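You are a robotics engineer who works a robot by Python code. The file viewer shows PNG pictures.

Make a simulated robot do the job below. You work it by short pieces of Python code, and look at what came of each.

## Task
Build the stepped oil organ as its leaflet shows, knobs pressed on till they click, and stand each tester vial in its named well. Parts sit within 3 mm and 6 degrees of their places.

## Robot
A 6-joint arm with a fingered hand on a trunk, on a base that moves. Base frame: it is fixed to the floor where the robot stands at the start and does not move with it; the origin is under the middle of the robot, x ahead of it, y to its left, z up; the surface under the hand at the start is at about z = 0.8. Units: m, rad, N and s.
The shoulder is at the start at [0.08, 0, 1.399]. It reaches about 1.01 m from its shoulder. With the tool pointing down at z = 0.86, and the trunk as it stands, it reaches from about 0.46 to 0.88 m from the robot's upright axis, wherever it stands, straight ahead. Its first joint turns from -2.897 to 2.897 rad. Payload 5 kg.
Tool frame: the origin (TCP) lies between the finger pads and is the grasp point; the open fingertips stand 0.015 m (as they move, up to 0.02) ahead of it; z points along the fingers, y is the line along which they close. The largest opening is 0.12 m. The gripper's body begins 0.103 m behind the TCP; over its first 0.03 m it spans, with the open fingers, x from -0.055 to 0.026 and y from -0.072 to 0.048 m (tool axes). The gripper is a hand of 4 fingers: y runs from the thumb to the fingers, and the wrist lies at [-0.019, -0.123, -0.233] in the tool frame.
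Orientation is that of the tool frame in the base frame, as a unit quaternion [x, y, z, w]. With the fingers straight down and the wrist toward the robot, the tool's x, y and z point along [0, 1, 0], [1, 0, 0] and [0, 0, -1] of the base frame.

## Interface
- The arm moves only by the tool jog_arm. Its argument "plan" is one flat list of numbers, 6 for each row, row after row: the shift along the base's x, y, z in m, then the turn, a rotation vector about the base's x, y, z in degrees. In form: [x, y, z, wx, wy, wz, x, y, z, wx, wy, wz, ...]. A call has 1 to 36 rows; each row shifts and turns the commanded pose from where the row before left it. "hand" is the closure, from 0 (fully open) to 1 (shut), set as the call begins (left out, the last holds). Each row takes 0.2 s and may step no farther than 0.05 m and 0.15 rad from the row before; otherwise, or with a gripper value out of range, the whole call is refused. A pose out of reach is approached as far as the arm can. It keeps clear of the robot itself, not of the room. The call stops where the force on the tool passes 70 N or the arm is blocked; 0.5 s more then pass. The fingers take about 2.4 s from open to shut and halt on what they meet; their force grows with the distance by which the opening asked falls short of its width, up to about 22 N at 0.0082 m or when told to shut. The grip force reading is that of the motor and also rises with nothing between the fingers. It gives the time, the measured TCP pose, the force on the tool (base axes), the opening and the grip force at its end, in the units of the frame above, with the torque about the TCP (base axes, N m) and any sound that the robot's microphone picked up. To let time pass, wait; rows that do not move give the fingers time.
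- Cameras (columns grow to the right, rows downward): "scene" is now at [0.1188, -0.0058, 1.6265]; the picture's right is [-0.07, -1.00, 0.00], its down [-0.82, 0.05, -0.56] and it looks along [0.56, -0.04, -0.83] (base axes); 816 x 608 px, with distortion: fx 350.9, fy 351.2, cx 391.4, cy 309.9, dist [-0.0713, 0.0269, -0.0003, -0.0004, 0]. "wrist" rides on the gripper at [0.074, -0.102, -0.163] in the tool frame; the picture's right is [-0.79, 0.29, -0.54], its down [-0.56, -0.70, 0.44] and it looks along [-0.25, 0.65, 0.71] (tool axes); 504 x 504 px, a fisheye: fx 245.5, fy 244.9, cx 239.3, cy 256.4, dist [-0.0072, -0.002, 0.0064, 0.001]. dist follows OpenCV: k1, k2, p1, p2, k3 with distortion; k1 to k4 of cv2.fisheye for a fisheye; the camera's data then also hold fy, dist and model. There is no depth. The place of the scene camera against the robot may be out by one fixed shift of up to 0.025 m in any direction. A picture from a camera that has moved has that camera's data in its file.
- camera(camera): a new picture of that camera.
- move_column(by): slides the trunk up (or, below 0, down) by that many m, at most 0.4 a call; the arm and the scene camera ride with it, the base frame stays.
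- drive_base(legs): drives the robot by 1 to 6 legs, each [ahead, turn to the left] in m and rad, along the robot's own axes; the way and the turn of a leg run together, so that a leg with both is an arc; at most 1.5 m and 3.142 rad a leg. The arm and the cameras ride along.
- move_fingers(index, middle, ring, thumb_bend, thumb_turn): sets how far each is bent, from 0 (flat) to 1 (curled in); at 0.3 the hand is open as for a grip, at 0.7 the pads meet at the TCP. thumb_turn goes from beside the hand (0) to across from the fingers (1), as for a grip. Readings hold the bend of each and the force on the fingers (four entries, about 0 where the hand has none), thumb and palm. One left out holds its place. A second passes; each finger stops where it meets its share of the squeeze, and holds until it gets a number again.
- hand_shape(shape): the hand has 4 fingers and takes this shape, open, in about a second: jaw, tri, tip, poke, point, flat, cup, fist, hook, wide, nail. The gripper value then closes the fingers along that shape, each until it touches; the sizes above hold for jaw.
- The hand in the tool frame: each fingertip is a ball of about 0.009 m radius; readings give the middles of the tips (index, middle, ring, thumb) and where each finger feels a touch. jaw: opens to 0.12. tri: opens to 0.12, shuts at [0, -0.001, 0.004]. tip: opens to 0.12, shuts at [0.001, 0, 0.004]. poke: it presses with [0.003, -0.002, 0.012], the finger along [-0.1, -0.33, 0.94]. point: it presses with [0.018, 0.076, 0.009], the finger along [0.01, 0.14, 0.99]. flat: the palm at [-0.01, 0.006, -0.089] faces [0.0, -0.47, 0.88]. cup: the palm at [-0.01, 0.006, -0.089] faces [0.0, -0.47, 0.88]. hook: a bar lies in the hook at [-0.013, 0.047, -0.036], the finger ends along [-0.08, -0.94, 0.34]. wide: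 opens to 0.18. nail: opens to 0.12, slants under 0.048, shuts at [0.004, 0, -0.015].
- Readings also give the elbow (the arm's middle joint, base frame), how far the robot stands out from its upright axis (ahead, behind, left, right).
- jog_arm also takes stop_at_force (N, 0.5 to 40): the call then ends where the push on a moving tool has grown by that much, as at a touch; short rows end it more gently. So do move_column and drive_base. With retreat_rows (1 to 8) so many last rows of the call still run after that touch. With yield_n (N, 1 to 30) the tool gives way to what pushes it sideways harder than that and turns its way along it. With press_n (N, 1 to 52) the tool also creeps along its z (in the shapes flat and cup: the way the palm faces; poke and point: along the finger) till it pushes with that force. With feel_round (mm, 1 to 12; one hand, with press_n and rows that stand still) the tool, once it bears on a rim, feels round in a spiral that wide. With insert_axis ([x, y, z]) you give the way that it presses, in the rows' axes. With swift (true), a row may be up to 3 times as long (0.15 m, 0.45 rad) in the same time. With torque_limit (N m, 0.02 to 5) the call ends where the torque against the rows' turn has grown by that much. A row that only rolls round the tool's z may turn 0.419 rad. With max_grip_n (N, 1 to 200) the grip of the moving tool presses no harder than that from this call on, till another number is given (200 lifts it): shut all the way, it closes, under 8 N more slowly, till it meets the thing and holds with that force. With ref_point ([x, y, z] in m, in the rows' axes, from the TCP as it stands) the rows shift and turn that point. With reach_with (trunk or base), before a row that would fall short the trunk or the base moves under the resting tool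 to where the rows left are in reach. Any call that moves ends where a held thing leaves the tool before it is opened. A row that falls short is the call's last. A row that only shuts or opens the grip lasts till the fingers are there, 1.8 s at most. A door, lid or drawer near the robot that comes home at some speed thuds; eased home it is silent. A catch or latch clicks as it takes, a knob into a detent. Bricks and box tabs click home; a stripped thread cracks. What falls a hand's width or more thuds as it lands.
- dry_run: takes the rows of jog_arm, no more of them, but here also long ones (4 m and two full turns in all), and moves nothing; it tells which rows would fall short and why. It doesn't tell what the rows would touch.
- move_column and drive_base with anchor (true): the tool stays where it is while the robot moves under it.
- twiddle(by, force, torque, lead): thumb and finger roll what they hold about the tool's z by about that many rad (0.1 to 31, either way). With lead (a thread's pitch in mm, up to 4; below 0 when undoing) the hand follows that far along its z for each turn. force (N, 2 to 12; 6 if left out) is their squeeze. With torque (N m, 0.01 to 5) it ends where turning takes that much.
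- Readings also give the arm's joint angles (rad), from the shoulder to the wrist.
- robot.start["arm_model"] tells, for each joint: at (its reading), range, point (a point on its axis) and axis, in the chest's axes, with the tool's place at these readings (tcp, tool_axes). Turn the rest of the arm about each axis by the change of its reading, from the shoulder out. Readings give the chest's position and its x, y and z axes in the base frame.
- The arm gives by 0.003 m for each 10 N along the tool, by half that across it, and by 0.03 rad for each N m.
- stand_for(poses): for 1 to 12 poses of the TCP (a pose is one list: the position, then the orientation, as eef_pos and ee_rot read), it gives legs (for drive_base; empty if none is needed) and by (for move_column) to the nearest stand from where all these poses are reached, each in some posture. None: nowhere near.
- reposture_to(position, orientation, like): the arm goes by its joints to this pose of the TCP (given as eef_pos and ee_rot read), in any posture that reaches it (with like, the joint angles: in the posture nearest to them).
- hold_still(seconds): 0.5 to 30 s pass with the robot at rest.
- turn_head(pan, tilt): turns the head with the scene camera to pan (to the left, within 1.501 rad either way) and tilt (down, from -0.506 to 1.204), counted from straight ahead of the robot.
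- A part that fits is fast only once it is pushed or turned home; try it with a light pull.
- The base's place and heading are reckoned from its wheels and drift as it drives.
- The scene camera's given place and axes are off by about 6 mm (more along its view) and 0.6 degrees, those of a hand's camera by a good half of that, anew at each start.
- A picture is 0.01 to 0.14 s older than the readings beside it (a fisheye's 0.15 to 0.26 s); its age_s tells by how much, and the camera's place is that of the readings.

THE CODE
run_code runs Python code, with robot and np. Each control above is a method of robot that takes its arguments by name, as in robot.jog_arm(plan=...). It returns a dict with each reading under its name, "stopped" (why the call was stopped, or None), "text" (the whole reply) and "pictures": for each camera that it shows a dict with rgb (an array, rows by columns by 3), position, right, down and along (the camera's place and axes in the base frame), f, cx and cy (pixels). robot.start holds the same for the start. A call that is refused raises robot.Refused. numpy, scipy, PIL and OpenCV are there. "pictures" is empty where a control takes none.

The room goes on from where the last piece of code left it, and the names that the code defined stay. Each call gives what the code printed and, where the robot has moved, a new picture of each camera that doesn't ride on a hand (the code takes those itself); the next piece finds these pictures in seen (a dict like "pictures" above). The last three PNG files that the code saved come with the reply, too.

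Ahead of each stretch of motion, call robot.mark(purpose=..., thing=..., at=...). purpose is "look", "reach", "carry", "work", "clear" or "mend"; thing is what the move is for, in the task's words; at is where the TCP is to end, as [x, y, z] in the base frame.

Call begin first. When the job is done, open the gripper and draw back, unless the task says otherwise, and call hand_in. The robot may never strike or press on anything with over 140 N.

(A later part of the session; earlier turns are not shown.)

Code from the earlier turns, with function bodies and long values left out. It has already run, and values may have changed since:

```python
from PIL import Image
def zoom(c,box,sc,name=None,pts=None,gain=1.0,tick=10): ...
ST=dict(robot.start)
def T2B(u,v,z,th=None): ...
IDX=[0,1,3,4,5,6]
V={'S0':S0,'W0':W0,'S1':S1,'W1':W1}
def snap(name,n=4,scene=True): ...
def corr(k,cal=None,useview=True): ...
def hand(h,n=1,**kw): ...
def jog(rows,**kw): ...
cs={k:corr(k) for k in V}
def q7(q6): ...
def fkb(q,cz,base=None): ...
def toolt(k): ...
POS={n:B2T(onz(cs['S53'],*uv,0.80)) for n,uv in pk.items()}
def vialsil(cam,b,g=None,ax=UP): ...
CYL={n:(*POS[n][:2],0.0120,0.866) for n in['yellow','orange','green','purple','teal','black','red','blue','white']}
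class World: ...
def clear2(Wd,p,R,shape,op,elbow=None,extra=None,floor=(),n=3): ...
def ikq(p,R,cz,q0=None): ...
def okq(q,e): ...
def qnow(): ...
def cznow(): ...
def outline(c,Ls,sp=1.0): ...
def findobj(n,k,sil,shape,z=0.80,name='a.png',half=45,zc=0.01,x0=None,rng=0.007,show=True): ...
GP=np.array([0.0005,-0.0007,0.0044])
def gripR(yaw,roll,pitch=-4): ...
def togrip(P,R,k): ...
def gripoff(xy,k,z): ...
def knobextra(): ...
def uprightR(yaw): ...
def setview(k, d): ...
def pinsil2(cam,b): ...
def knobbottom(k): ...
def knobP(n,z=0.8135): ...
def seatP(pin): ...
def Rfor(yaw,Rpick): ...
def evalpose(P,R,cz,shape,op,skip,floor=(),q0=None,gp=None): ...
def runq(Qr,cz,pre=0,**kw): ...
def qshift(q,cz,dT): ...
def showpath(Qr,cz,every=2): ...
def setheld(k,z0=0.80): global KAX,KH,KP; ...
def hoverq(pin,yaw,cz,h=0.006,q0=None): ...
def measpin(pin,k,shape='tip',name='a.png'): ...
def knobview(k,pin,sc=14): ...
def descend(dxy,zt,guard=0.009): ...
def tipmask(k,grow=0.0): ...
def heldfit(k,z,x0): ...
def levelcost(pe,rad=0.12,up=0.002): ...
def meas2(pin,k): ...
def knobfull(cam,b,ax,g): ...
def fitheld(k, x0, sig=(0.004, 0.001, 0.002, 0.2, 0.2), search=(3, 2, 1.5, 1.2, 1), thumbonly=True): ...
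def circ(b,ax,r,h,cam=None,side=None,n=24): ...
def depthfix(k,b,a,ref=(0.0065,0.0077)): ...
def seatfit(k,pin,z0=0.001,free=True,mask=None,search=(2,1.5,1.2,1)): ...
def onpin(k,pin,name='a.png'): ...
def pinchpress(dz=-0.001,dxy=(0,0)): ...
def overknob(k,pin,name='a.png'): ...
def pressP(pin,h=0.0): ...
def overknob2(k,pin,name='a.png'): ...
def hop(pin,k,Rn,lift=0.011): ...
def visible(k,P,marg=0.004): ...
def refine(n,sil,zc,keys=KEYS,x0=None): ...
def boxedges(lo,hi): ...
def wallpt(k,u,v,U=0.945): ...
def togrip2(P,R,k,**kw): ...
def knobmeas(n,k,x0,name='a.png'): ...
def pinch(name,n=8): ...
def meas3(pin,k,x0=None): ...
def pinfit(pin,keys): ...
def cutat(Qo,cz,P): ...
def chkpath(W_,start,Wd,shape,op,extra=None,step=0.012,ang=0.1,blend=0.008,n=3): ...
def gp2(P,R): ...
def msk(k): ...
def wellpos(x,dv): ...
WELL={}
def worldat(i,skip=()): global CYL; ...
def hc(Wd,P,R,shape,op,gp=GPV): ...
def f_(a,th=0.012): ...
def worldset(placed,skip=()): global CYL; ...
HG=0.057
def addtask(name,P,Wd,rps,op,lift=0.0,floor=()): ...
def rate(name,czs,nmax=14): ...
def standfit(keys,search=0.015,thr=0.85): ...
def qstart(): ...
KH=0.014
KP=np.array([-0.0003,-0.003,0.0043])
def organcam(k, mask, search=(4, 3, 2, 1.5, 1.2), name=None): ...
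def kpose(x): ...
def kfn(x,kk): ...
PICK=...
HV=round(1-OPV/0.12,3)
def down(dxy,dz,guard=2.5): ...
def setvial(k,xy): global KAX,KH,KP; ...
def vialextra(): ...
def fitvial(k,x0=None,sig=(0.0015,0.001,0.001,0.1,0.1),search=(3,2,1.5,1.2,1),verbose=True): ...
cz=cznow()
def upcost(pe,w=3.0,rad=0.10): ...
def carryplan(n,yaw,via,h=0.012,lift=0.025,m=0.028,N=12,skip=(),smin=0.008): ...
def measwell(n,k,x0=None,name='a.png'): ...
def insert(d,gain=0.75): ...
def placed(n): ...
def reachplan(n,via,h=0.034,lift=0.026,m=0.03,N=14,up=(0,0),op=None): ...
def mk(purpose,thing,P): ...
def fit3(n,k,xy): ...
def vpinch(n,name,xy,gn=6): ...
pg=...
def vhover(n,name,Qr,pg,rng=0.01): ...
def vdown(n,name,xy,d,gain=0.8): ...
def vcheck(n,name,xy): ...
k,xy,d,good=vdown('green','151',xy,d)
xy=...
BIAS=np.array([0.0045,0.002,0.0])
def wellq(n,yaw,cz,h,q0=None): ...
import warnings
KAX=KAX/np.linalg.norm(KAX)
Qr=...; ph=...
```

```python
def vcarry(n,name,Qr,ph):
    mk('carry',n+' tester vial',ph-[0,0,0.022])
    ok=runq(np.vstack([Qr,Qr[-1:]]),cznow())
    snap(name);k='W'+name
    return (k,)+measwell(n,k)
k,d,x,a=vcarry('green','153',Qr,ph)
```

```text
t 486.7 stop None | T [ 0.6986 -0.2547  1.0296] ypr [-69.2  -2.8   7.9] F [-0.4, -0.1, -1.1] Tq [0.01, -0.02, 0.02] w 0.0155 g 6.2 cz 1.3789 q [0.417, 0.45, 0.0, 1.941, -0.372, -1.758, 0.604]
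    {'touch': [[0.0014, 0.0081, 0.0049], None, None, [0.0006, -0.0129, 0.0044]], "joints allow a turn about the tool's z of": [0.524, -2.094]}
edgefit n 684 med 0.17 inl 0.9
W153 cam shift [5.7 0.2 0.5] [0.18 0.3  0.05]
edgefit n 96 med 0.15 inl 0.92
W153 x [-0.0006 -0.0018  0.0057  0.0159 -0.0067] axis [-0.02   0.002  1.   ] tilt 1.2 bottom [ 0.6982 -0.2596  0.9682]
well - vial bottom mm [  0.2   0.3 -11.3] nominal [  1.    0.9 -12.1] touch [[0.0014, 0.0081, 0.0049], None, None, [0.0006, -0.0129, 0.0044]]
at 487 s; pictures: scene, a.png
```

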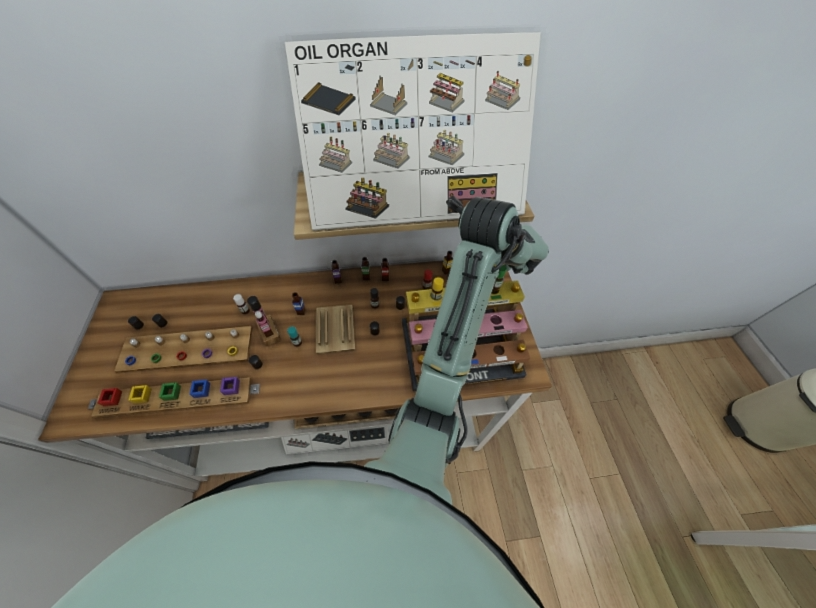

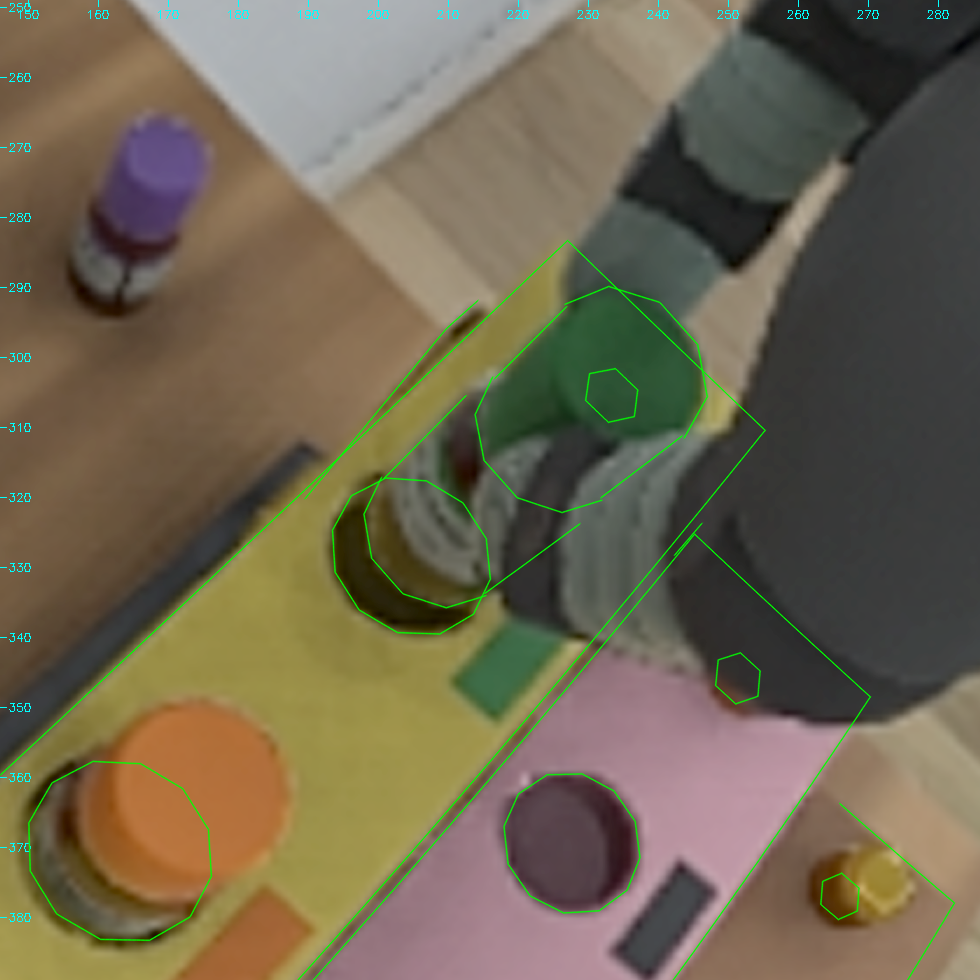

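```python
def vseat(n,nm,d,x):
    dz=d[2]+0.005
    jog([[d[0]*0.45-0.0003,d[1]*0.5,dz*0.35],[d[0]*0.35-0.0003,d[1]*0.4,dz*0.45],[0,0,dz*0.2],[0,0,0]])
    snap(nm,scene=False);k='W'+nm
    d,x,a=measwell(n,k,x)
    if np.hypot(*d[:2])<0.0027 and -d[2]>0.001:
        insert(d)
        snap(nm+'b',scene=False);k='W'+nm+'b';d,x,a=measwell(n,k,x,name='b.png')
    return k,d,x,a
k,d,x,a=vseat('green','154',d,x)
```

```text
t 487.8 stop None | T [ 0.6983 -0.2562  1.0228] ypr [-69.3  -2.8   7.9] F [0.6, -0.7, 0.1] Tq [0.0, -0.01, -0.01] w 0.0155 g 5.6 cz 1.3789 q [0.419, 0.438, 0.0, 1.936, -0.37, -1.74, 0.609]
    {'touch': [[0.001, 0.0076, 0.0043], None, None, [0.0005, -0.0126, 0.0039]], "joints allow a turn about the tool's z of": [0.524, -2.094]}
   now [ 0.6978 -0.2554  1.0223] [-69.24  -2.93   7.9 ] moved [ 0.2 -1.2 -8.5] F_T [ 0.7 -0.6  0.1] ff [5.4, 0.0, 0.1, 0.0, 5.5, 0.0]
edgefit n 686 med 0.14 inl 0.86
W154 cam shift [ 5.3  2.2 -0.2] [0.01 0.39 0.11]
edgefit n 96 med 0.14 inl 0.9
W154 x [-0.0006 -0.0019  0.0057  0.0148 -0.0083] axis [-0.022  0.     1.   ] tilt 1.3 bottom [ 0.6988 -0.2621  0.9599]
well - vial bottom mm [-0.5  2.8 -3. ] nominal [ 0.3  3.3 -3.9] touch [[0.001, 0.0076, 0.0043], None, None, [0.0005, -0.0126, 0.0039]]
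at 488 s; pictures: scene, a.png
```

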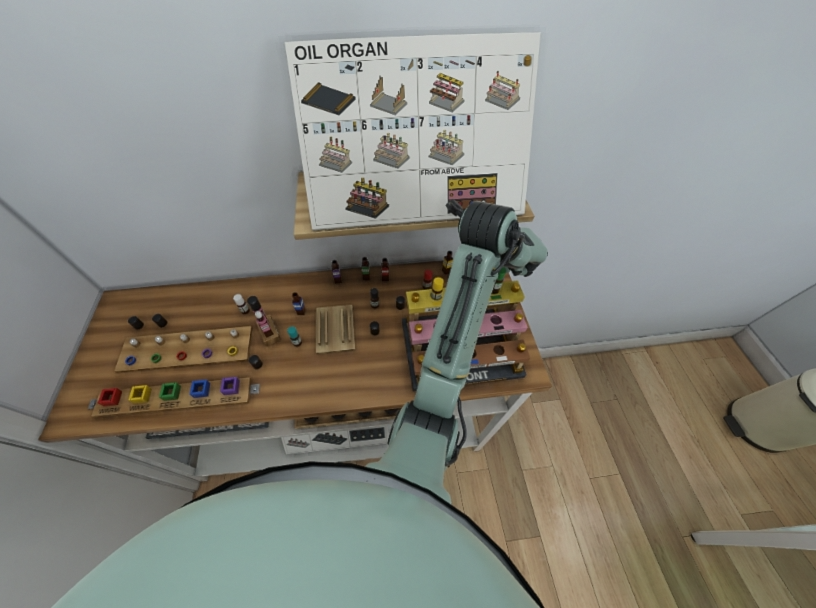

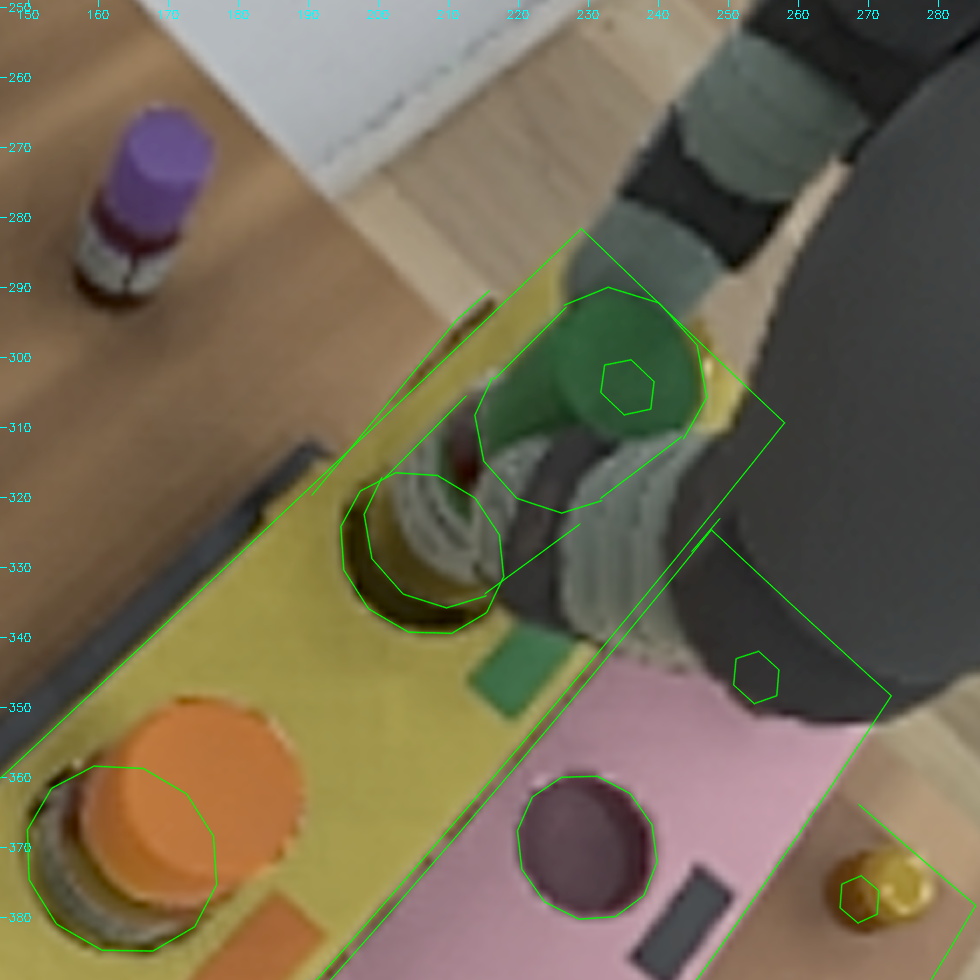

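```python
def insert(d,gain=0.75):
    H=-d[2];rows=[[d[0]*gain,d[1]*gain,0.0],[0,0,-0.001]] if H<0.005 and np.hypot(*d[:2])>0.0012 else [[d[0]*gain,d[1]*gain,-0.001]];z=0.001
    while z<H+0.012+0.003:
        s=0.002 if z<H+0.002 else (0.003 if z<H+0.007 else 0.0012)
        rows.append([0,0,-s]);z+=s
    z0=ST['eef_pos'][2];r=jog(rows,stop_at_force=2);print('went down %.1f of %.1f'%((z0-ST['eef_pos'][2])*1000,(H+0.012)*1000),r.get('heard'));return r
insert(d,0.95)
snap('155',scene=False);k='W155';d,x,a=measwell('green',k,x,name='b.png')
```

```text
t 490.8 stop stopped in row 12: the force on the tool changed by as much as was asked; the commanded pose now lies on the row's line, as far along as the tool got | T [ 0.6984 -0.252   1.0064] ypr [-69.3  -2.8   8. ] F [0.2, -0.5, 0.6] Tq [0.0, -0.03, 0.02] w 0.0155 g 6.5 cz 1.3789 q [0.412, 0.408, 0.0, 1.925, -0.372, -1.705, 0.63]
    {'touch': [[0.0, 0.0079, 0.0046], None, None, [0.0013, -0.0132, 0.004]], "joints allow a turn about the tool's z of": [0.698, -2.269], 'stopped in row 12': "the force on the tool changed by as much as was asked; the commanded pose now lies on the row's line, as far along as the tool got"}
   now [ 0.6961 -0.2515  1.0066] [-69.31  -2.91   7.84] moved [ -1.7   3.9 -15.7] F_T [ 0.3 -0.5  0.6] ff [6.0, 0.0, 0.0, 0.1, 5.6, 0.0]
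went down 16.4 of 15.0 None
edgefit n 709 med 0.2 inl 0.74
W155 cam shift [4.1 2.9 0.9] [-0.    0.55  0.05]
edgefit n 91 med 0.17 inl 0.87
W155 x [-0.0006 -0.0019  0.0057 -0.0008 -0.0613] axis [-0.027  0.055  0.998] tilt 3.5 bottom [ 0.6992 -0.2618  0.9432]
well - vial bottom mm [-0.8  2.6 13.7] nominal [ 0.  -0.1 13. ] touch [[0.0, 0.0079, 0.0046], None, None, [0.0013, -0.0132, 0.004]]
at 491 s; pictures: scene, b.png
```

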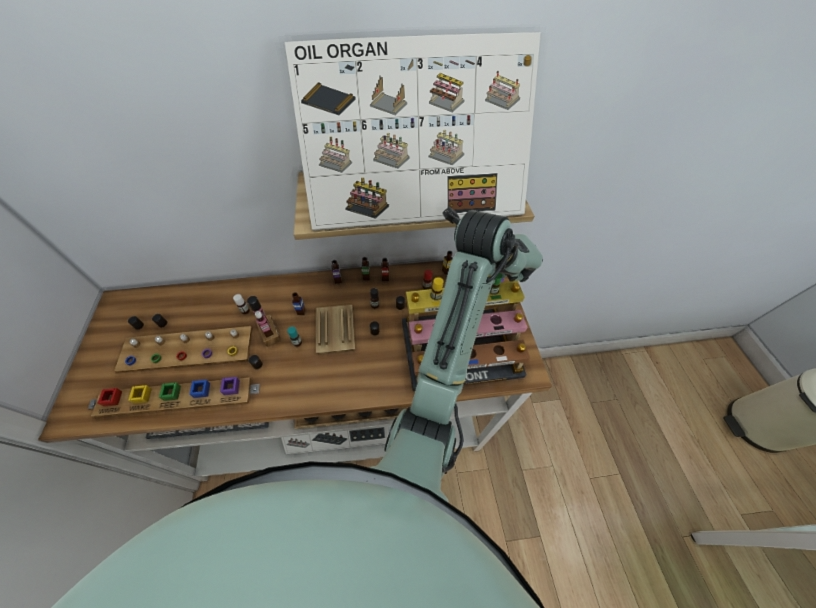

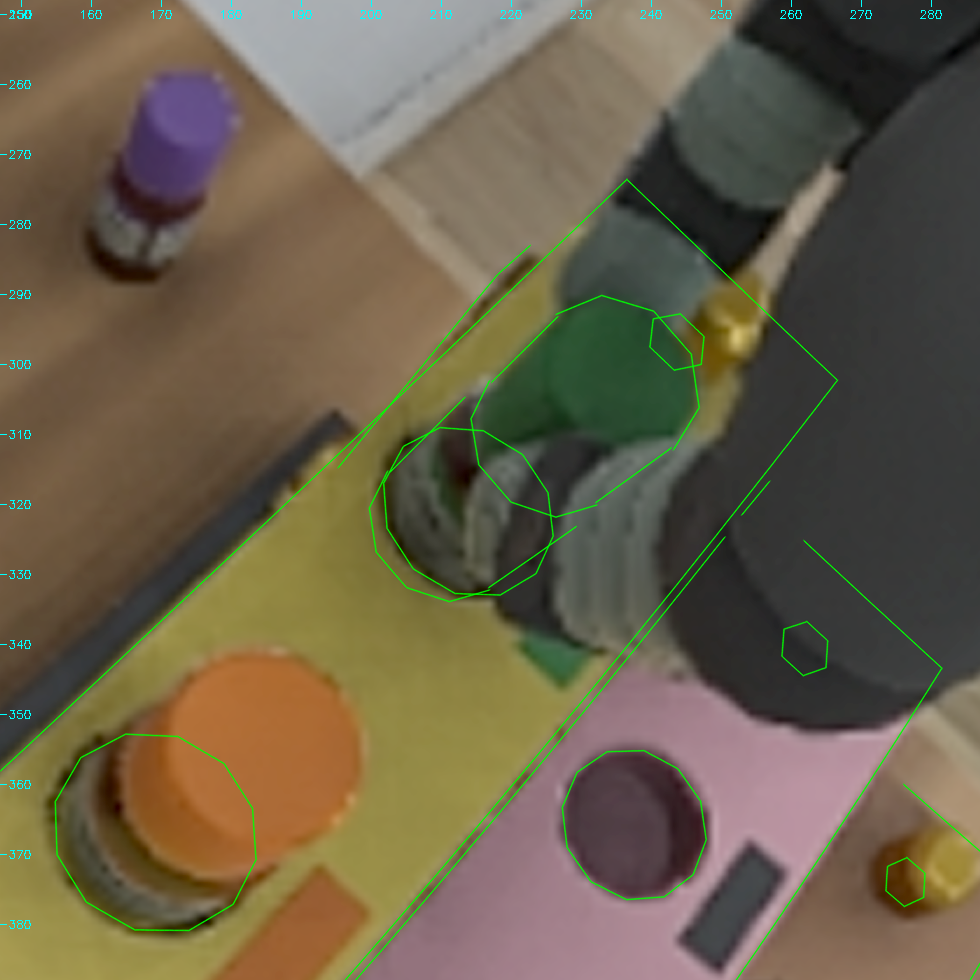

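```python
robot.mark(purpose='clear',thing='green tester vial',at=[float(v) for v in np.array(ST['eef_pos'])+[-0.01,0,0.036]])
hand(HV,1);placed('green')
def combos(n,before,pyaws,wyaws,rolls=(0,4,8),pitches=(-3,-8,-14),opp=0.038,opw=0.034):
    global CYL
    sv=dict(CYL);res=[]
    try:
        for o in before:
            w=WELL[o];CYL[o]=(w[0],w[1],0.011,w[2]+0.0535)
        CYL.pop(n,None);Wd=World(())
        Pg=T2B(*POS[n][:2],0.80+HG);Pw=T2B(*(np.array(WELL[n])+[0,0,HG-0.012]))
        for ro in rolls:
            for pi in pitches:
                out=[]
                for P,yaws,op,hs in ((Pg,pyaws,opp,(0,0.034)),(Pw,wyaws,opw,(0,0.024))):
                    best=(-1,None,'')
                    for y in yaws:
                        R=gripR(y,ro,pi);mm=1;s=''
                        for h in hs:
                            p=P+[0,0,h]-R@GP;q,e=ikq(p,R,cz)
                            if not okq(q,e) or abs(q[5])>1.97: mm=-1;break
                            m_,s_=clear2(Wd,p,R,'tip',op,fkb(q,cz)[2][3],n=2)
                            if m_<mm: mm,s=m_,s_+' q6 %.2f'%q[5]
                        if mm>best[0]: best=(mm,y,s)
                    out.append(best)
                print(n,ro,pi,'| pick',out[0][1],out[0][2],'| put',out[1][1],out[1][2])
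    finally:
        CYL.clear();CYL.update(sv)
cz=cznow()
combos('black',[],(-60,-50,-40,-30,-20),(-100,-90,-80,-70))
combos('teal',['black'],(-60,-50,-40,-30,-20),(-100,-90,-80,-70))
combos('purple',['black','teal'],(-10,0,10,20,30),(-100,-90,-80,-70))
```

```text
t 492.5 stop None | T [ 0.6984 -0.2519  1.0059] ypr [-69.3  -2.8   7.9] F [-0.4, 0.5, -0.5] Tq [0.0, 0.0, -0.03] w 0.0384 g 0.0 cz 1.3789 q [0.412, 0.408, 0.0, 1.925, -0.372, -1.705, 0.63]
    {'mean force': [0.03, -0.09, 0.51], "joints allow a turn about the tool's z of": [0.698, -2.269]}
   now [ 0.6963 -0.2514  1.0062] [-69.31  -2.89   7.83] ff [0.0, 0.1, 0.1, 0.0, 0.0, 0.1] tips [[0.0011, 0.0274, 0.0052], [-0.0113, -0.0048, -0.056], [-0.0328, -0.0075, -0.0657], [-0.0005, -0.0288, 0.0029]] bend [0.57, 0.93, 0.95, 0.57, 1.0]
black 0 -3 | pick -20 wshelf 19(49) bRed 39(2) q6 -1.37 | put -80 shY 14(0) pinR2 24(0) q6 -1.78
black 0 -8 | pick -20 bRed 33(3) bGreen 38(4) q6 -1.19 | put -80 shY 15(0) pinR2 26(0) q6 -1.71
black 0 -14 | pick -40 bRed 37(2) rack 39(28) q6 -1.25 | put -80 shY 16(0) pinR2 29(0) q6 -1.62
black 4 -3 | pick -20 wshelf 24(49) bRed 38(2) q6 -1.35 | put -90 shY 19(0) wshelf 19(51) q6 -1.81
black 4 -8 | pick -40 wshelf 34(49) bRed 43(2) q6 -1.37 | put -90 shY 19(0) wshelf 19(51) q6 -1.75
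black 4 -14 | pick -40 bRed 37(2) shY 39(40) q6 -1.20 | put -90 shY 19(27) wshelf 21(51) q6 -1.68
black 8 -3 | pick -30 bRed 29(4) shY 32(43) q6 -1.26 | put -90 shY 18(0) pinR2 23(0) q6 -1.77
black 8 -8 | pick -50 shY 33(40) rack 38(27) q6 -1.33 | put -90 shY 19(0) pinR2 25(0) q6 -1.71
black 8 -14 | pick -60 rack 33(28) shY 34(37) q6 -1.38 | put -90 shY 19(27) pinR2 28(0) q6 -1.63
teal 0 -3 | pick -40 rack 33(0) pk2 34(32) q6 -1.67 | put -80 black 12(2) shY 15(0) q6 -1.86
teal 0 -8 | pick -40 rack 35(0) pk2 36(32) q6 -1.63 | put -80 shY 15(0) black 16(2) q6 -1.80
teal 0 -14 | pick -30 bBlue 36(2) stand 38(27) q6 -1.46 | put -80 shY 16(0) black 19(1) q6 -1.72
teal 4 -3 | pick -40 rack 33(0) bBlue 37(4) q6 -1.62 | put -80 black 12(2) shY 15(0) q6 -1.82
teal 4 -8 | pick -40 rack 35(0) stand 36(27) q6 -1.58 | put -80 shY 15(0) black 15(2) q6 -1.76
teal 4 -14 | pick -30 bBlue 37(2) stand 38(27) q6 -1.40 | put -90 black 18(1) shY 20(27) q6 -1.79
teal 8 -3 | pick -40 rack 33(0) stand 38(27) q6 -1.57 | put -80 black 12(2) shY 15(0) q6 -1.78
teal 8 -8 | pick -30 bBlue 36(3) rack 38(0) q6 -1.41 | put -80 black 15(2) shY 15(0) q6 -1.71
teal 8 -14 | pick -30 bBlue 38(2) stand 38(27) q6 -1.34 | put -90 black 18(1) shY 20(27) q6 -1.74
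purple 0 -3 | pick 20 shY 25(32) chR3 30(31) q6 -1.32 | put -70 shY 11(0) teal 17(2) q6 -1.87
purple 0 -8 | pick 20 shY 21(32) chR3 28(32) q6 -1.30 | put -80 teal 16(2) shY 16(0) q6 -1.89
purple 0 -14 | pick 20 shY 17(32) chR3 24(32) q6 -1.27 | put -80 shY 17(0) pinL2 19(27) q6 -1.83
purple 4 -3 | pick 20 shY 28(31) chR3 33(31) q6 -1.31 | put -70 shY 11(0) teal 16(2) q6 -1.83
purple 4 -8 | pick 20 shY 25(32) chR3 31(31) q6 -1.30 | put -80 teal 15(2) shY 16(0) q6 -1.85
purple 4 -14 | pick 20 shY 21(32) chR3 28(32) q6 -1.28 | put -90 teal 18(1) pinL2 19(27) q6 -1.89
purple 8 -3 | pick 10 shY 25(31) chR3 28(31) q6 -1.29 | put -80 teal 12(2) shY 15(0) q6 -1.86
purple 8 -8 | pick 10 shY 22(32) chR3 26(31) q6 -1.27 | put -80 teal 15(2) shY 16(0) q6 -1.80
purple 8 -14 | pick 10 shY 17(32) chR3 23(32) q6 -1.24 | put -90 teal 18(1) pinL2 19(27) q6 -1.84
at 493 s; pictures: scene
```

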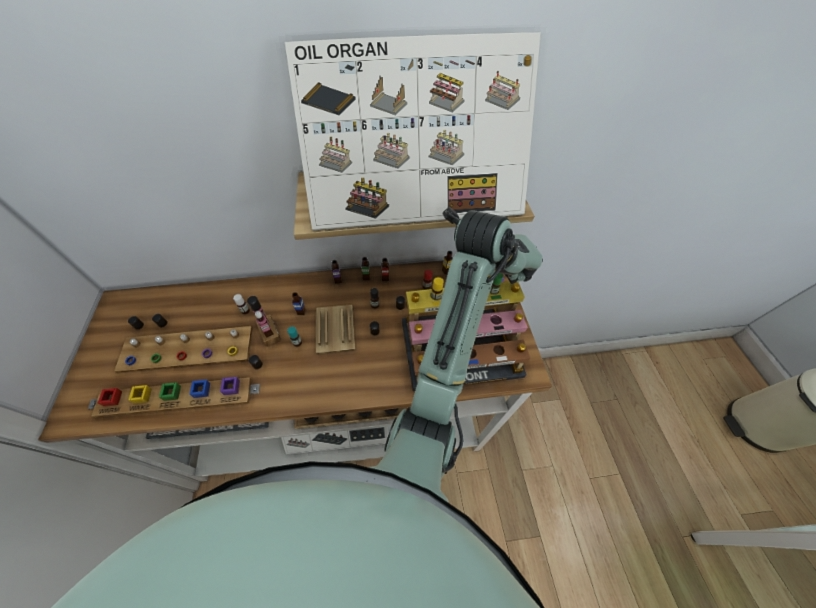

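```python
combos('purple',[],(0,10,20,30),(-100,-90,-80,-70),rolls=(4,8),pitches=(-3,-8))
combos('teal',['purple'],(-50,-40,-30),(-100,-90,-80,-70),rolls=(4,8),pitches=(2,-3,-8))
combos('black',['purple','teal'],(-60,-50,-40,-30,-20),(-100,-90,-80,-70),rolls=(4,8),pitches=(-3,-8))
```

```text
purple 4 -3 | pick 20 shY 28(31) chR3 33(31) q6 -1.31 | put -70 shY 11(0) pinL2 24(27) q6 -1.83
purple 4 -8 | pick 20 shY 25(32) chR3 31(31) q6 -1.30 | put -80 shY 16(0) pinL2 21(27) q6 -1.85
purple 8 -3 | pick 10 shY 25(31) chR3 28(31) q6 -1.29 | put -80 shY 15(0) pinL2 23(27) q6 -1.86
purple 8 -8 | pick 10 shY 22(32) chR3 26(31) q6 -1.27 | put -90 shY 20(0) pinL2 21(27) q6 -1.90
teal 4 2 | pick -40 rack 32(0) bBlue 34(4) q6 -1.67 | put -80 shY 14(0) purple 15(29) q6 -1.89
teal 4 -3 | pick -40 rack 33(0) bBlue 37(4) q6 -1.62 | put -80 purple 11(29) shY 15(0) q6 -1.82
teal 4 -8 | pick -40 rack 35(0) stand 36(27) q6 -1.58 | put -70 shY 11(0) purple 12(29) q6 -1.67
teal 8 2 | pick -40 rack 32(0) bBlue 37(4) q6 -1.61 | put -80 shY 14(0) purple 15(29) q6 -1.84
teal 8 -3 | pick -40 rack 33(0) stand 38(27) q6 -1.57 | put -80 purple 12(29) shY 15(0) q6 -1.78
teal 8 -8 | pick -30 bBlue 36(3) rack 38(0) q6 -1.41 | put -70 shY 11(0) purple 13(29) q6 -1.63
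black 4 -3 | pick -20 wshelf 24(49) bRed 38(2) q6 -1.35 | put -80 teal 11(29) shY 14(0) q6 -1.74
black 4 -8 | pick -40 wshelf 34(49) bRed 43(2) q6 -1.37 | put -70 shY 11(0) teal 12(29) q6 -1.59
black 8 -3 | pick -30 bRed 29(4) shY 32(43) q6 -1.26 | put -80 teal 12(29) shY 14(0) q6 -1.70
black 8 -8 | pick -50 shY 33(40) rack 38(27) q6 -1.33 | put -70 shY 10(0) teal 13(29) q6 -1.55
at 493 s; pictures: none, as the robot has not moved
```

```python
PICK['black']=(-42,6,-8);PICK['teal']=(-38,6,-8);PICK['purple']=(15,6,-8)
Qr,pg=reachplan('black',[((0.65,-0.15,1.05),(-65,6,-5)),((0.65,0.02,1.0),(-50,6,-8)),((0.72,0.05,0.93),(-45,6,-8))],lift=0.036,up=(-0.010,-0.0035))
```

```text
opt 5.7s 0.178
rows 21 len 0.44 green 7@1%(27) orange 11@0%(29) black 19@100%(27) wshelf 20@1%(35) leaf 27@0%(51) pinL3 28@75%(22) q6 -1.8 q4 1.75
   [ 0.702 -0.258  1.006] [-70.  -3.   8.] green 9(0) orange 11(29) [ 0.41  0.41  1.92 -0.37 -1.71  0.63]
   [ 0.699 -0.261  1.017] [-70.  -3.   8.] green 7(27) wshelf 20(35) [ 0.42  0.43  1.93 -0.37 -1.74  0.61]
   [ 0.693 -0.262  1.034] [-70.  -2.   7.] green 17(27) wshelf 22(8) [ 0.43  0.45  1.96 -0.37 -1.79  0.59]
   [ 0.688 -0.23   1.054] [-68.  -7.  10.] orange 29(27) wshelf 31(5) [ 0.37  0.38  2.1  -0.41 -1.76  0.61]
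   [ 0.687 -0.177  1.06 ] [-63. -13.  13.] wshelf 32(4) yellow 37(27) [ 0.26  0.28  2.23 -0.46 -1.69  0.64]
   [ 0.688 -0.124  1.057] [-57. -17.  15.] wshelf 30(4) yellow 31(27) [ 0.14  0.18  2.31 -0.5  -1.61  0.67]
   [ 0.694 -0.076  1.039] [-50. -20.  14.] yellow 29(0) wshelf 30(5) [ 0.03  0.11  2.31 -0.53 -1.52  0.69]
   [ 0.707 -0.039  1.005] [-46. -19.  11.] wshelf 29(8) yellow 30(22) [-0.05  0.07  2.24 -0.54 -1.45  0.71]
   [ 0.734 -0.014  0.972] [-42. -17.   9.] pinL3 28(22) wshelf 33(35) [-0.09  0.11  2.11 -0.54 -1.41  0.71]
   [0.767 0.003 0.939] [-41. -14.   7.] shY 30(21) wshelf 41(51) [-0.11  0.18  1.95 -0.51 -1.38  0.72]
   [0.794 0.015 0.901] [-41.  -9.   6.] black 24(27) wshelf 39(49) [-0.1   0.25  1.78 -0.47 -1.37  0.75]
grip (np.float64(0.03507041741784096), 'bRed 35(3) shY 36(40) rack 40(27)', array([-0.1039,  0.2388,  0.    ,  1.6788, -0.4768, -1.2795,  0.7979]))
at 493 s; pictures: none, as the robot has not moved
```

```python
k,xy,d=vhover('black','156',Qr,pg)
```

```text
t 497.3 stop None | T [0.7901 0.0242 0.8977] ypr [-40.5  -8.1   5.9] F [0.9, -0.6, 0.3] Tq [-0.03, 0.01, -0.01] w 0.0384 g 0.1 cz 1.3789 q [-0.106, 0.258, 0.0, 1.758, -0.466, -1.365, 0.752]
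    {"joints allow a turn about the tool's z of": [1.222, -2.967]}
black [0.7994 0.0162] grid [0.799  0.0168] score 0.35 vis 0.83 was [0.798  0.0168] tool [0.796  0.0175 0.8977]
offset table mm [  2.9  -2.1 -36.4] tool [-3.5 -1.6 36.3] eef z 0.8977
[0.7996 0.016  0.7998]
at 497 s; pictures: scene, a.png, b.png
```

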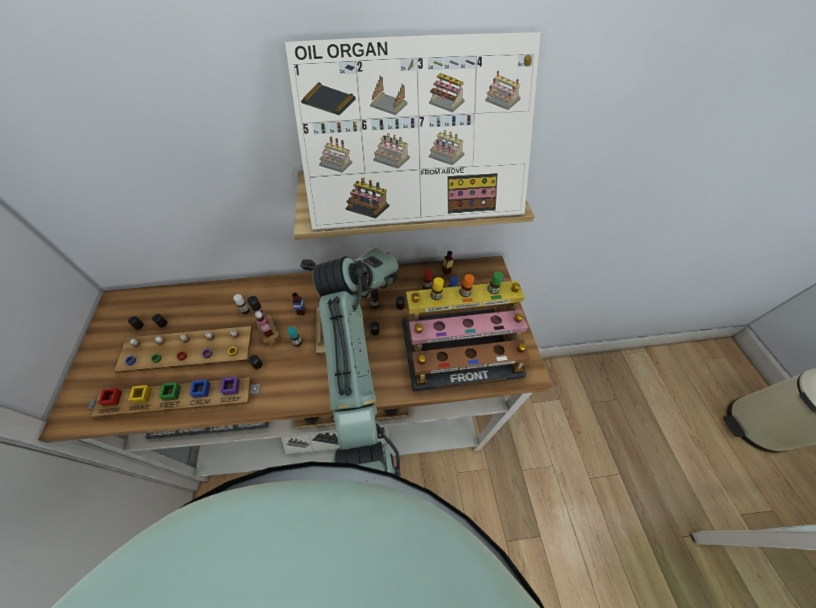

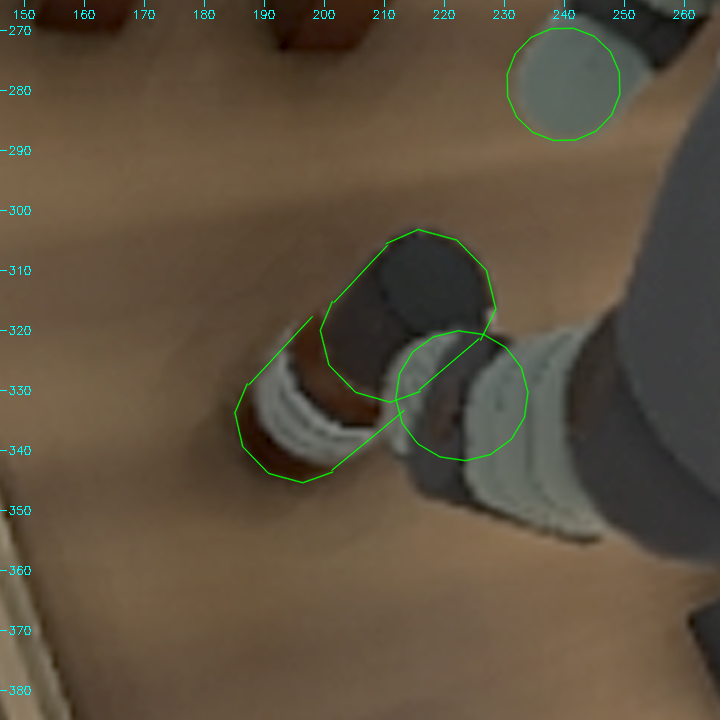

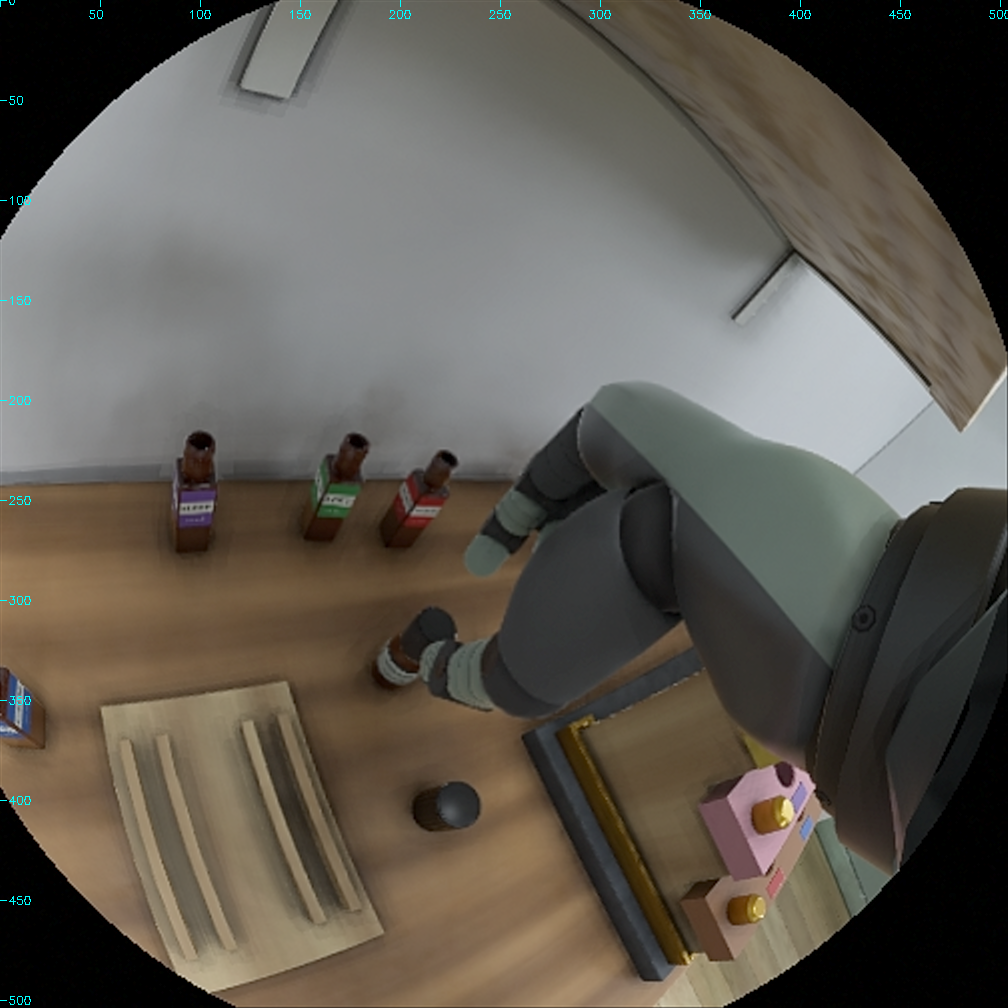

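```python
HG=0.056;d[2]-=0.001
k,xy,d,good=vdown('black','157',xy,d,gain=0.6)
if good: k,xy=vpinch('black','158',xy)
```

```text
t 498.6 stop None | T [0.7916 0.0229 0.8583] ypr [-40.5  -8.1   5.9] F [-0.6, 0.1, 0.5] Tq [0.01, -0.02, 0.0] w 0.0384 g 0.1 cz 1.3789 q [-0.105, 0.239, 0.0, 1.669, -0.476, -1.269, 0.801]
    {"joints allow a turn about the tool's z of": [2.269, -3.665]}
   now [0.7922 0.0219 0.8578] [-40.59  -8.1    5.95] moved [  3.1  -1.8 -39.7] F_T [-0.6 -0.   0.5] ff [0.0, 0.0, 0.0, 0.0, 0.0, 0.1]
black [0.7994 0.0174] grid [0.7994 0.0177] score 0.33 vis 0.68 was [0.7994 0.0162] tool [0.7991 0.0157 0.8581]
offset table mm [-0.2  0.9  2.3] tool [ 0.8 -0.4 -2.3] eef z 0.8583
[0.8003 0.0159 0.7977]
horizontal, tool axes [ 0.6 -0.8 -0. ]
t 500.5 stop None | T [0.7916 0.023  0.8586] ypr [-40.5  -8.2   6. ] F [-0.2, 0.0, 0.2] Tq [-0.02, -0.01, 0.02] w 0.018 g 6.1 cz 1.3789 q [-0.105, 0.239, 0.0, 1.67, -0.476, -1.269, 0.801]
    {'mean force': [-0.12, -0.07, 0.01], 'touch': [[0.002, 0.0091, 0.0042], None, None, [-0.0012, -0.0119, 0.0038]], "joints allow a turn about the tool's z of": [2.269, -3.665]}
   now [0.7922 0.022  0.8581] [-40.59  -8.11   5.98] ff [5.5, 0.1, 0.0, 0.0, 5.7, 0.1] tips [[0.0023, 0.0161, 0.0048], [-0.0108, -0.0045, -0.0647], [-0.0323, -0.0078, -0.0738], [0.0, -0.0205, 0.0031]] bend [0.65, 0.98, 0.99, 0.64, 1.0]
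[[0.002, 0.0091, 0.0042], None, None, [-0.0012, -0.0119, 0.0038]]
black [0.7985 0.0178] grid [0.7984 0.0169] score 0.30 vis 0.53 was [0.7994 0.0174] tool [0.799  0.0158 0.8584]
KP [ 0.0007 -0.0023  0.0039] KAX [ 0.104  0.14  -0.985] KH 0.0543 touch mid [ 0.0004 -0.0014  0.004 ]
at 501 s; pictures: scene, a.png, b.png
```

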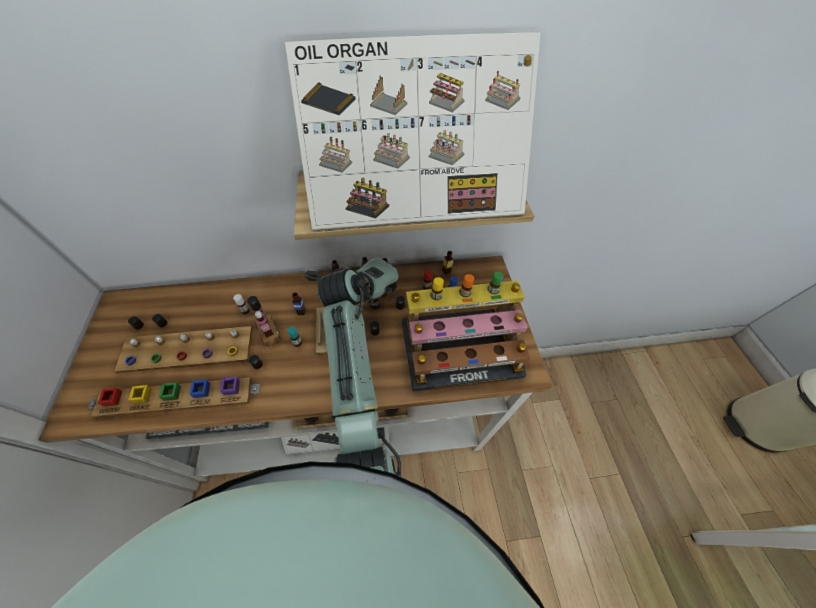

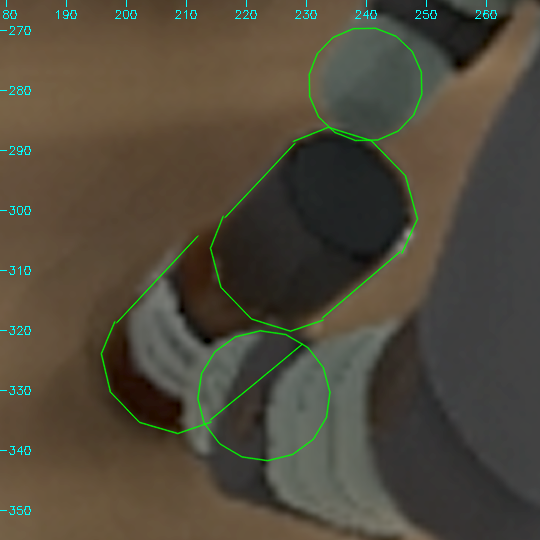

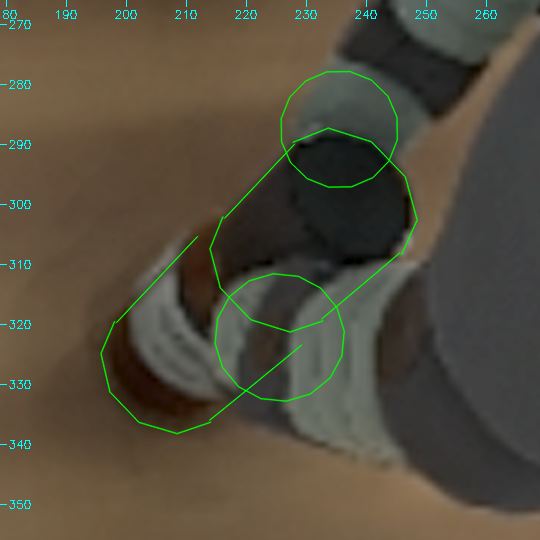

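```python
KAX=KAX/np.linalg.norm(KAX)
Qr,ph=carryplan('black',-88,[((0.72,0.05,0.93),-45),((0.62,0.0,1.0),-55),((0.60,-0.1,1.02),-65),((0.61,-0.22,1.01),-80)],N=14,h=0.011)
```

```text
opt 3.1s 0.245
rows 23 len 0.49 table -3@0%(62) shP 7@100%(62) shY 10@100%(62) pinL2 26@61%(62) wshelf 27@100%(51) pinL3 29@34%(22) q6 -1.91 q4 1.67
   [0.799 0.016 0.859] [-41.  -8.   6.] tilt nan table -3(62) shY 36(40) [-0.1   0.24  1.67 -0.48 -1.27  0.8 ]
   [0.8   0.017 0.87 ] [-41.  -8.   6.] tilt nan table 8(62) bRed 40(2) [-0.1   0.25  1.69 -0.47 -1.3   0.78]
   [0.788 0.018 0.898] [-42.  -8.   6.] tilt nan table 36(62) wshelf 43(49) [-0.11  0.24  1.78 -0.48 -1.38  0.76]
   [0.748 0.022 0.937] [-44.  -8.   6.] tilt nan shY 25(22) wshelf 35(51) [-0.14  0.2   1.97 -0.51 -1.53  0.74]
   [0.712 0.014 0.967] [-47.  -8.   6.] tilt nan pinL3 30(22) shY 39(22) [-0.15  0.17  2.11 -0.54 -1.65  0.73]
   [ 0.662 -0.008  1.   ] [-52.  -8.   6.] tilt nan shY 36(62) pinL3 40(0) [-0.13  0.14  2.28 -0.6  -1.8   0.7 ]
   [ 0.633 -0.043  1.02 ] [-59.  -8.   6.] tilt 0 shY 27(62) pinL2 29(62) [-0.07  0.14  2.36 -0.65 -1.88  0.69]
   [ 0.623 -0.087  1.025] [-66.  -8.   6.] tilt 0 pinL2 29(62) shY 35(62) [ 0.02  0.16  2.35 -0.68 -1.91  0.7 ]
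   [ 0.62  -0.146  1.02 ] [-76.  -8.   6.] tilt nan shY 36(62) shP 41(62) [ 0.14  0.2   2.27 -0.7  -1.89  0.74]
   [ 0.624 -0.203  1.01 ] [-83.  -8.   6.] tilt nan shY 30(62) shP 31(62) [ 0.25  0.25  2.16 -0.7  -1.85  0.79]
   [ 0.633 -0.242  0.997] [-87.  -8.   6.] tilt nan shP 18(62) shY 20(62) [ 0.31  0.28  2.05 -0.69 -1.8   0.84]
   [ 0.642 -0.257  0.988] [-88.  -8.   6.] tilt nan shP 9(62) shY 11(62) [ 0.34  0.3   1.99 -0.67 -1.76  0.86]
at 501 s; pictures: none, as the robot has not moved
```

```python
k,d,x,a=vcarry('black','159',np.vstack([Qr,Qr[-1:]]),ph)
```

```text
t 505.7 stop None | T [ 0.6395 -0.2532  0.9869] ypr [-87.5  -7.9   6.2] F [0.9, 0.0, -1.2] Tq [0.05, 0.0, -0.02] w 0.0184 g 5.9 cz 1.3789 q [0.339, 0.305, 0.0, 1.984, -0.668, -1.763, 0.871]
    {'mean force': [-0.11, 0.11, -0.74], 'touch': [[0.0021, 0.0084, 0.0041], None, None, [-0.0008, -0.0116, 0.0046]], "joints allow a turn about the tool's z of": [0.524, -2.269]}
edgefit n 808 med 0.18 inl 0.91
W159 cam shift [1.4 2.8 3.1] [-0.12 -0.04  0.19]
edgefit n 102 med 0.22 inl 0.91
W159 x [ 0.0008 -0.0021  0.004   0.0014 -0.0573] axis [-0.006  0.051  0.999] tilt 2.9 bottom [ 0.6412 -0.2627  0.927 ]
well - vial bottom mm [ -0.7   3.5 -10.3] nominal [ -0.5   0.1 -10.3] touch [[0.0021, 0.0084, 0.0041], None, None, [-0.0008, -0.0116, 0.0046]]
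at 506 s; pictures: scene, a.png
```

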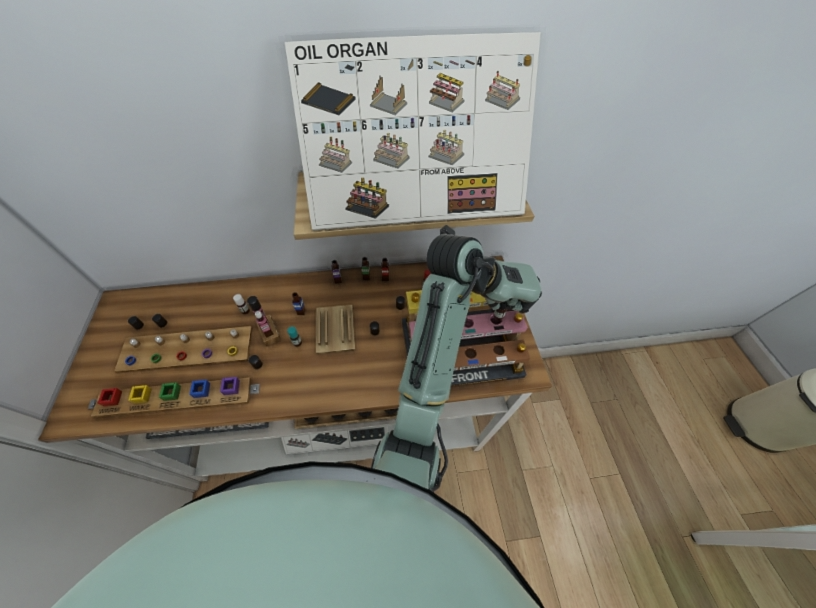

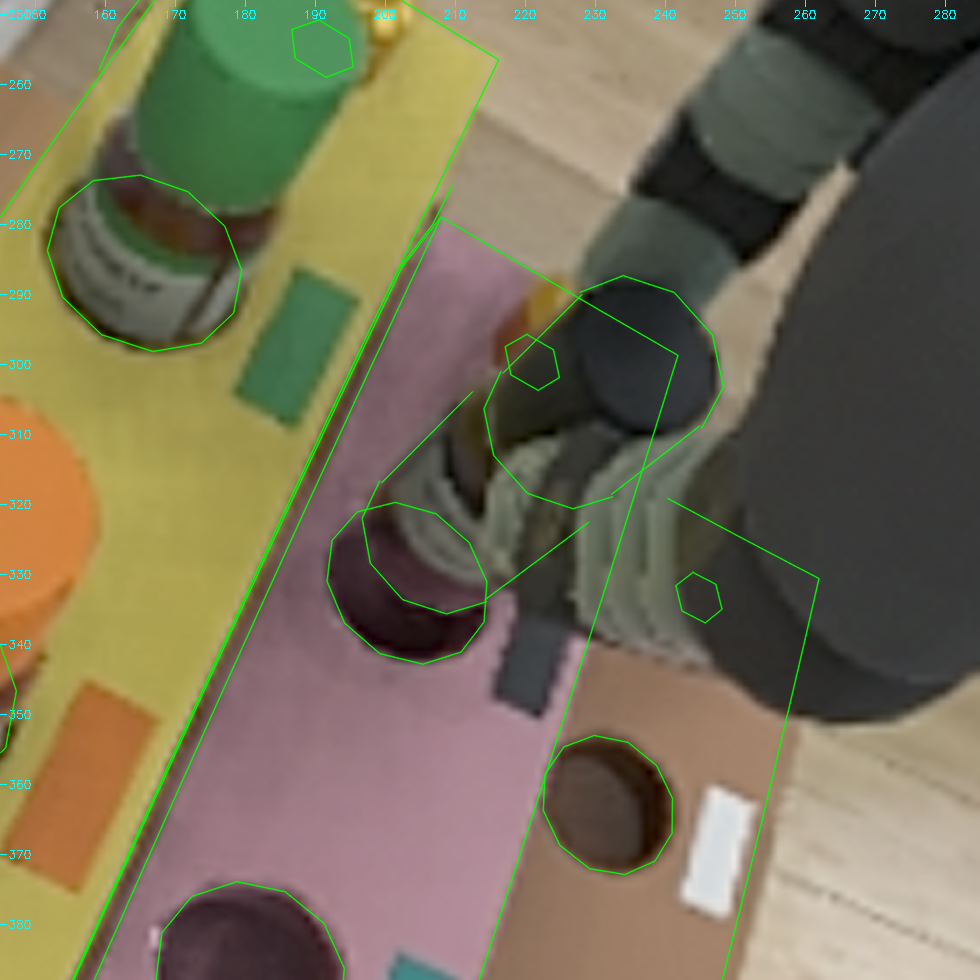

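```python
k,d,x,a=vseat('black','160',d,x)
```

```text
t 506.6 stop None | T [ 0.6373 -0.2505  0.9828] ypr [-87.4  -8.    6.3] F [-0.4, 0.0, -0.1] Tq [0.03, 0.01, 0.01] w 0.0157 g 5.7 cz 1.3789 q [0.335, 0.293, 0.0, 1.984, -0.67, -1.754, 0.881]
    {'touch': [[0.0021, 0.0109, 0.0052], None, None, [0.0002, -0.0103, 0.0034]], "joints allow a turn about the tool's z of": [0.524, -2.269]}
   now [ 0.6364 -0.2505  0.9816] [-87.5   -8.     6.25] moved [-1.3  2.7 -6.9] F_T [-0.4 -0.1 -0.1] ff [5.1, 0.0, 0.0, 0.1, 5.2, 0.0]
edgefit n 815 med 0.2 inl 0.84
W160 cam shift [1.8 2.3 0.5] [-0.12 -0.1   0.11]
edgefit n 103 med 0.25 inl 0.81
W160 x [ 0.001  -0.0012  0.0041 -0.0031 -0.0267] axis [0.    0.023 1.   ] tilt 1.3 bottom [ 0.6395 -0.259   0.9228]
well - vial bottom mm [ 0.9 -0.2 -6. ] nominal [ 1.1 -2.9 -6.1] touch [[0.0021, 0.0109, 0.0052], None, None, [0.0002, -0.0103, 0.0034]]
t 509.4 stop stopped in row 11: the force on the tool changed by as much as was asked; the commanded pose now lies on the row's line, as far along as the tool got | T [ 0.6381 -0.2501  0.9652] ypr [-87.5  -7.7   6.2] F [-0.9, -0.5, 1.1] Tq [0.01, -0.01, -0.02] w 0.0158 g 5.8 cz 1.3789 q [0.335, 0.271, 0.0, 1.957, -0.665, -1.714, 0.915]
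    {'touch': [[0.0015, 0.011, 0.0048], None, None, [-0.0003, -0.0106, 0.004]], "joints allow a turn about the tool's z of": [0.524, -2.443], 'stopped in row 11': "the force on the tool changed by as much as was asked; the commanded pose now lies on the row's line, as far along as the tool got"}
   now [ 0.6384 -0.2504  0.9647] [-87.37  -7.83   6.24] moved [  2.    0.1 -16.8] F_T [-0.8 -0.7  1.1] ff [5.4, 0.0, 0.0, 0.0, 5.4, 0.1]
went down 17.6 of 18.0 None
edgefit n 704 med 0.17 inl 0.91
W160b cam shift [3.2 4.  2.9] [-0.17  0.16  0.24]
edgefit n 96 med 0.24 inl 0.78
W160b x [ 0.0011 -0.0004  0.0043 -0.0395 -0.1217] axis [0.03  0.113 0.993] tilt 6.7 bottom [ 0.639  -0.2658  0.9034]
well - vial bottom mm [ 1.5  6.6 13.4] nominal [-0.1 -2.  13.6] touch [[0.0015, 0.011, 0.0048], None, None, [-0.0003, -0.0106, 0.004]]
at 509 s; pictures: scene, a.png, b.png
```

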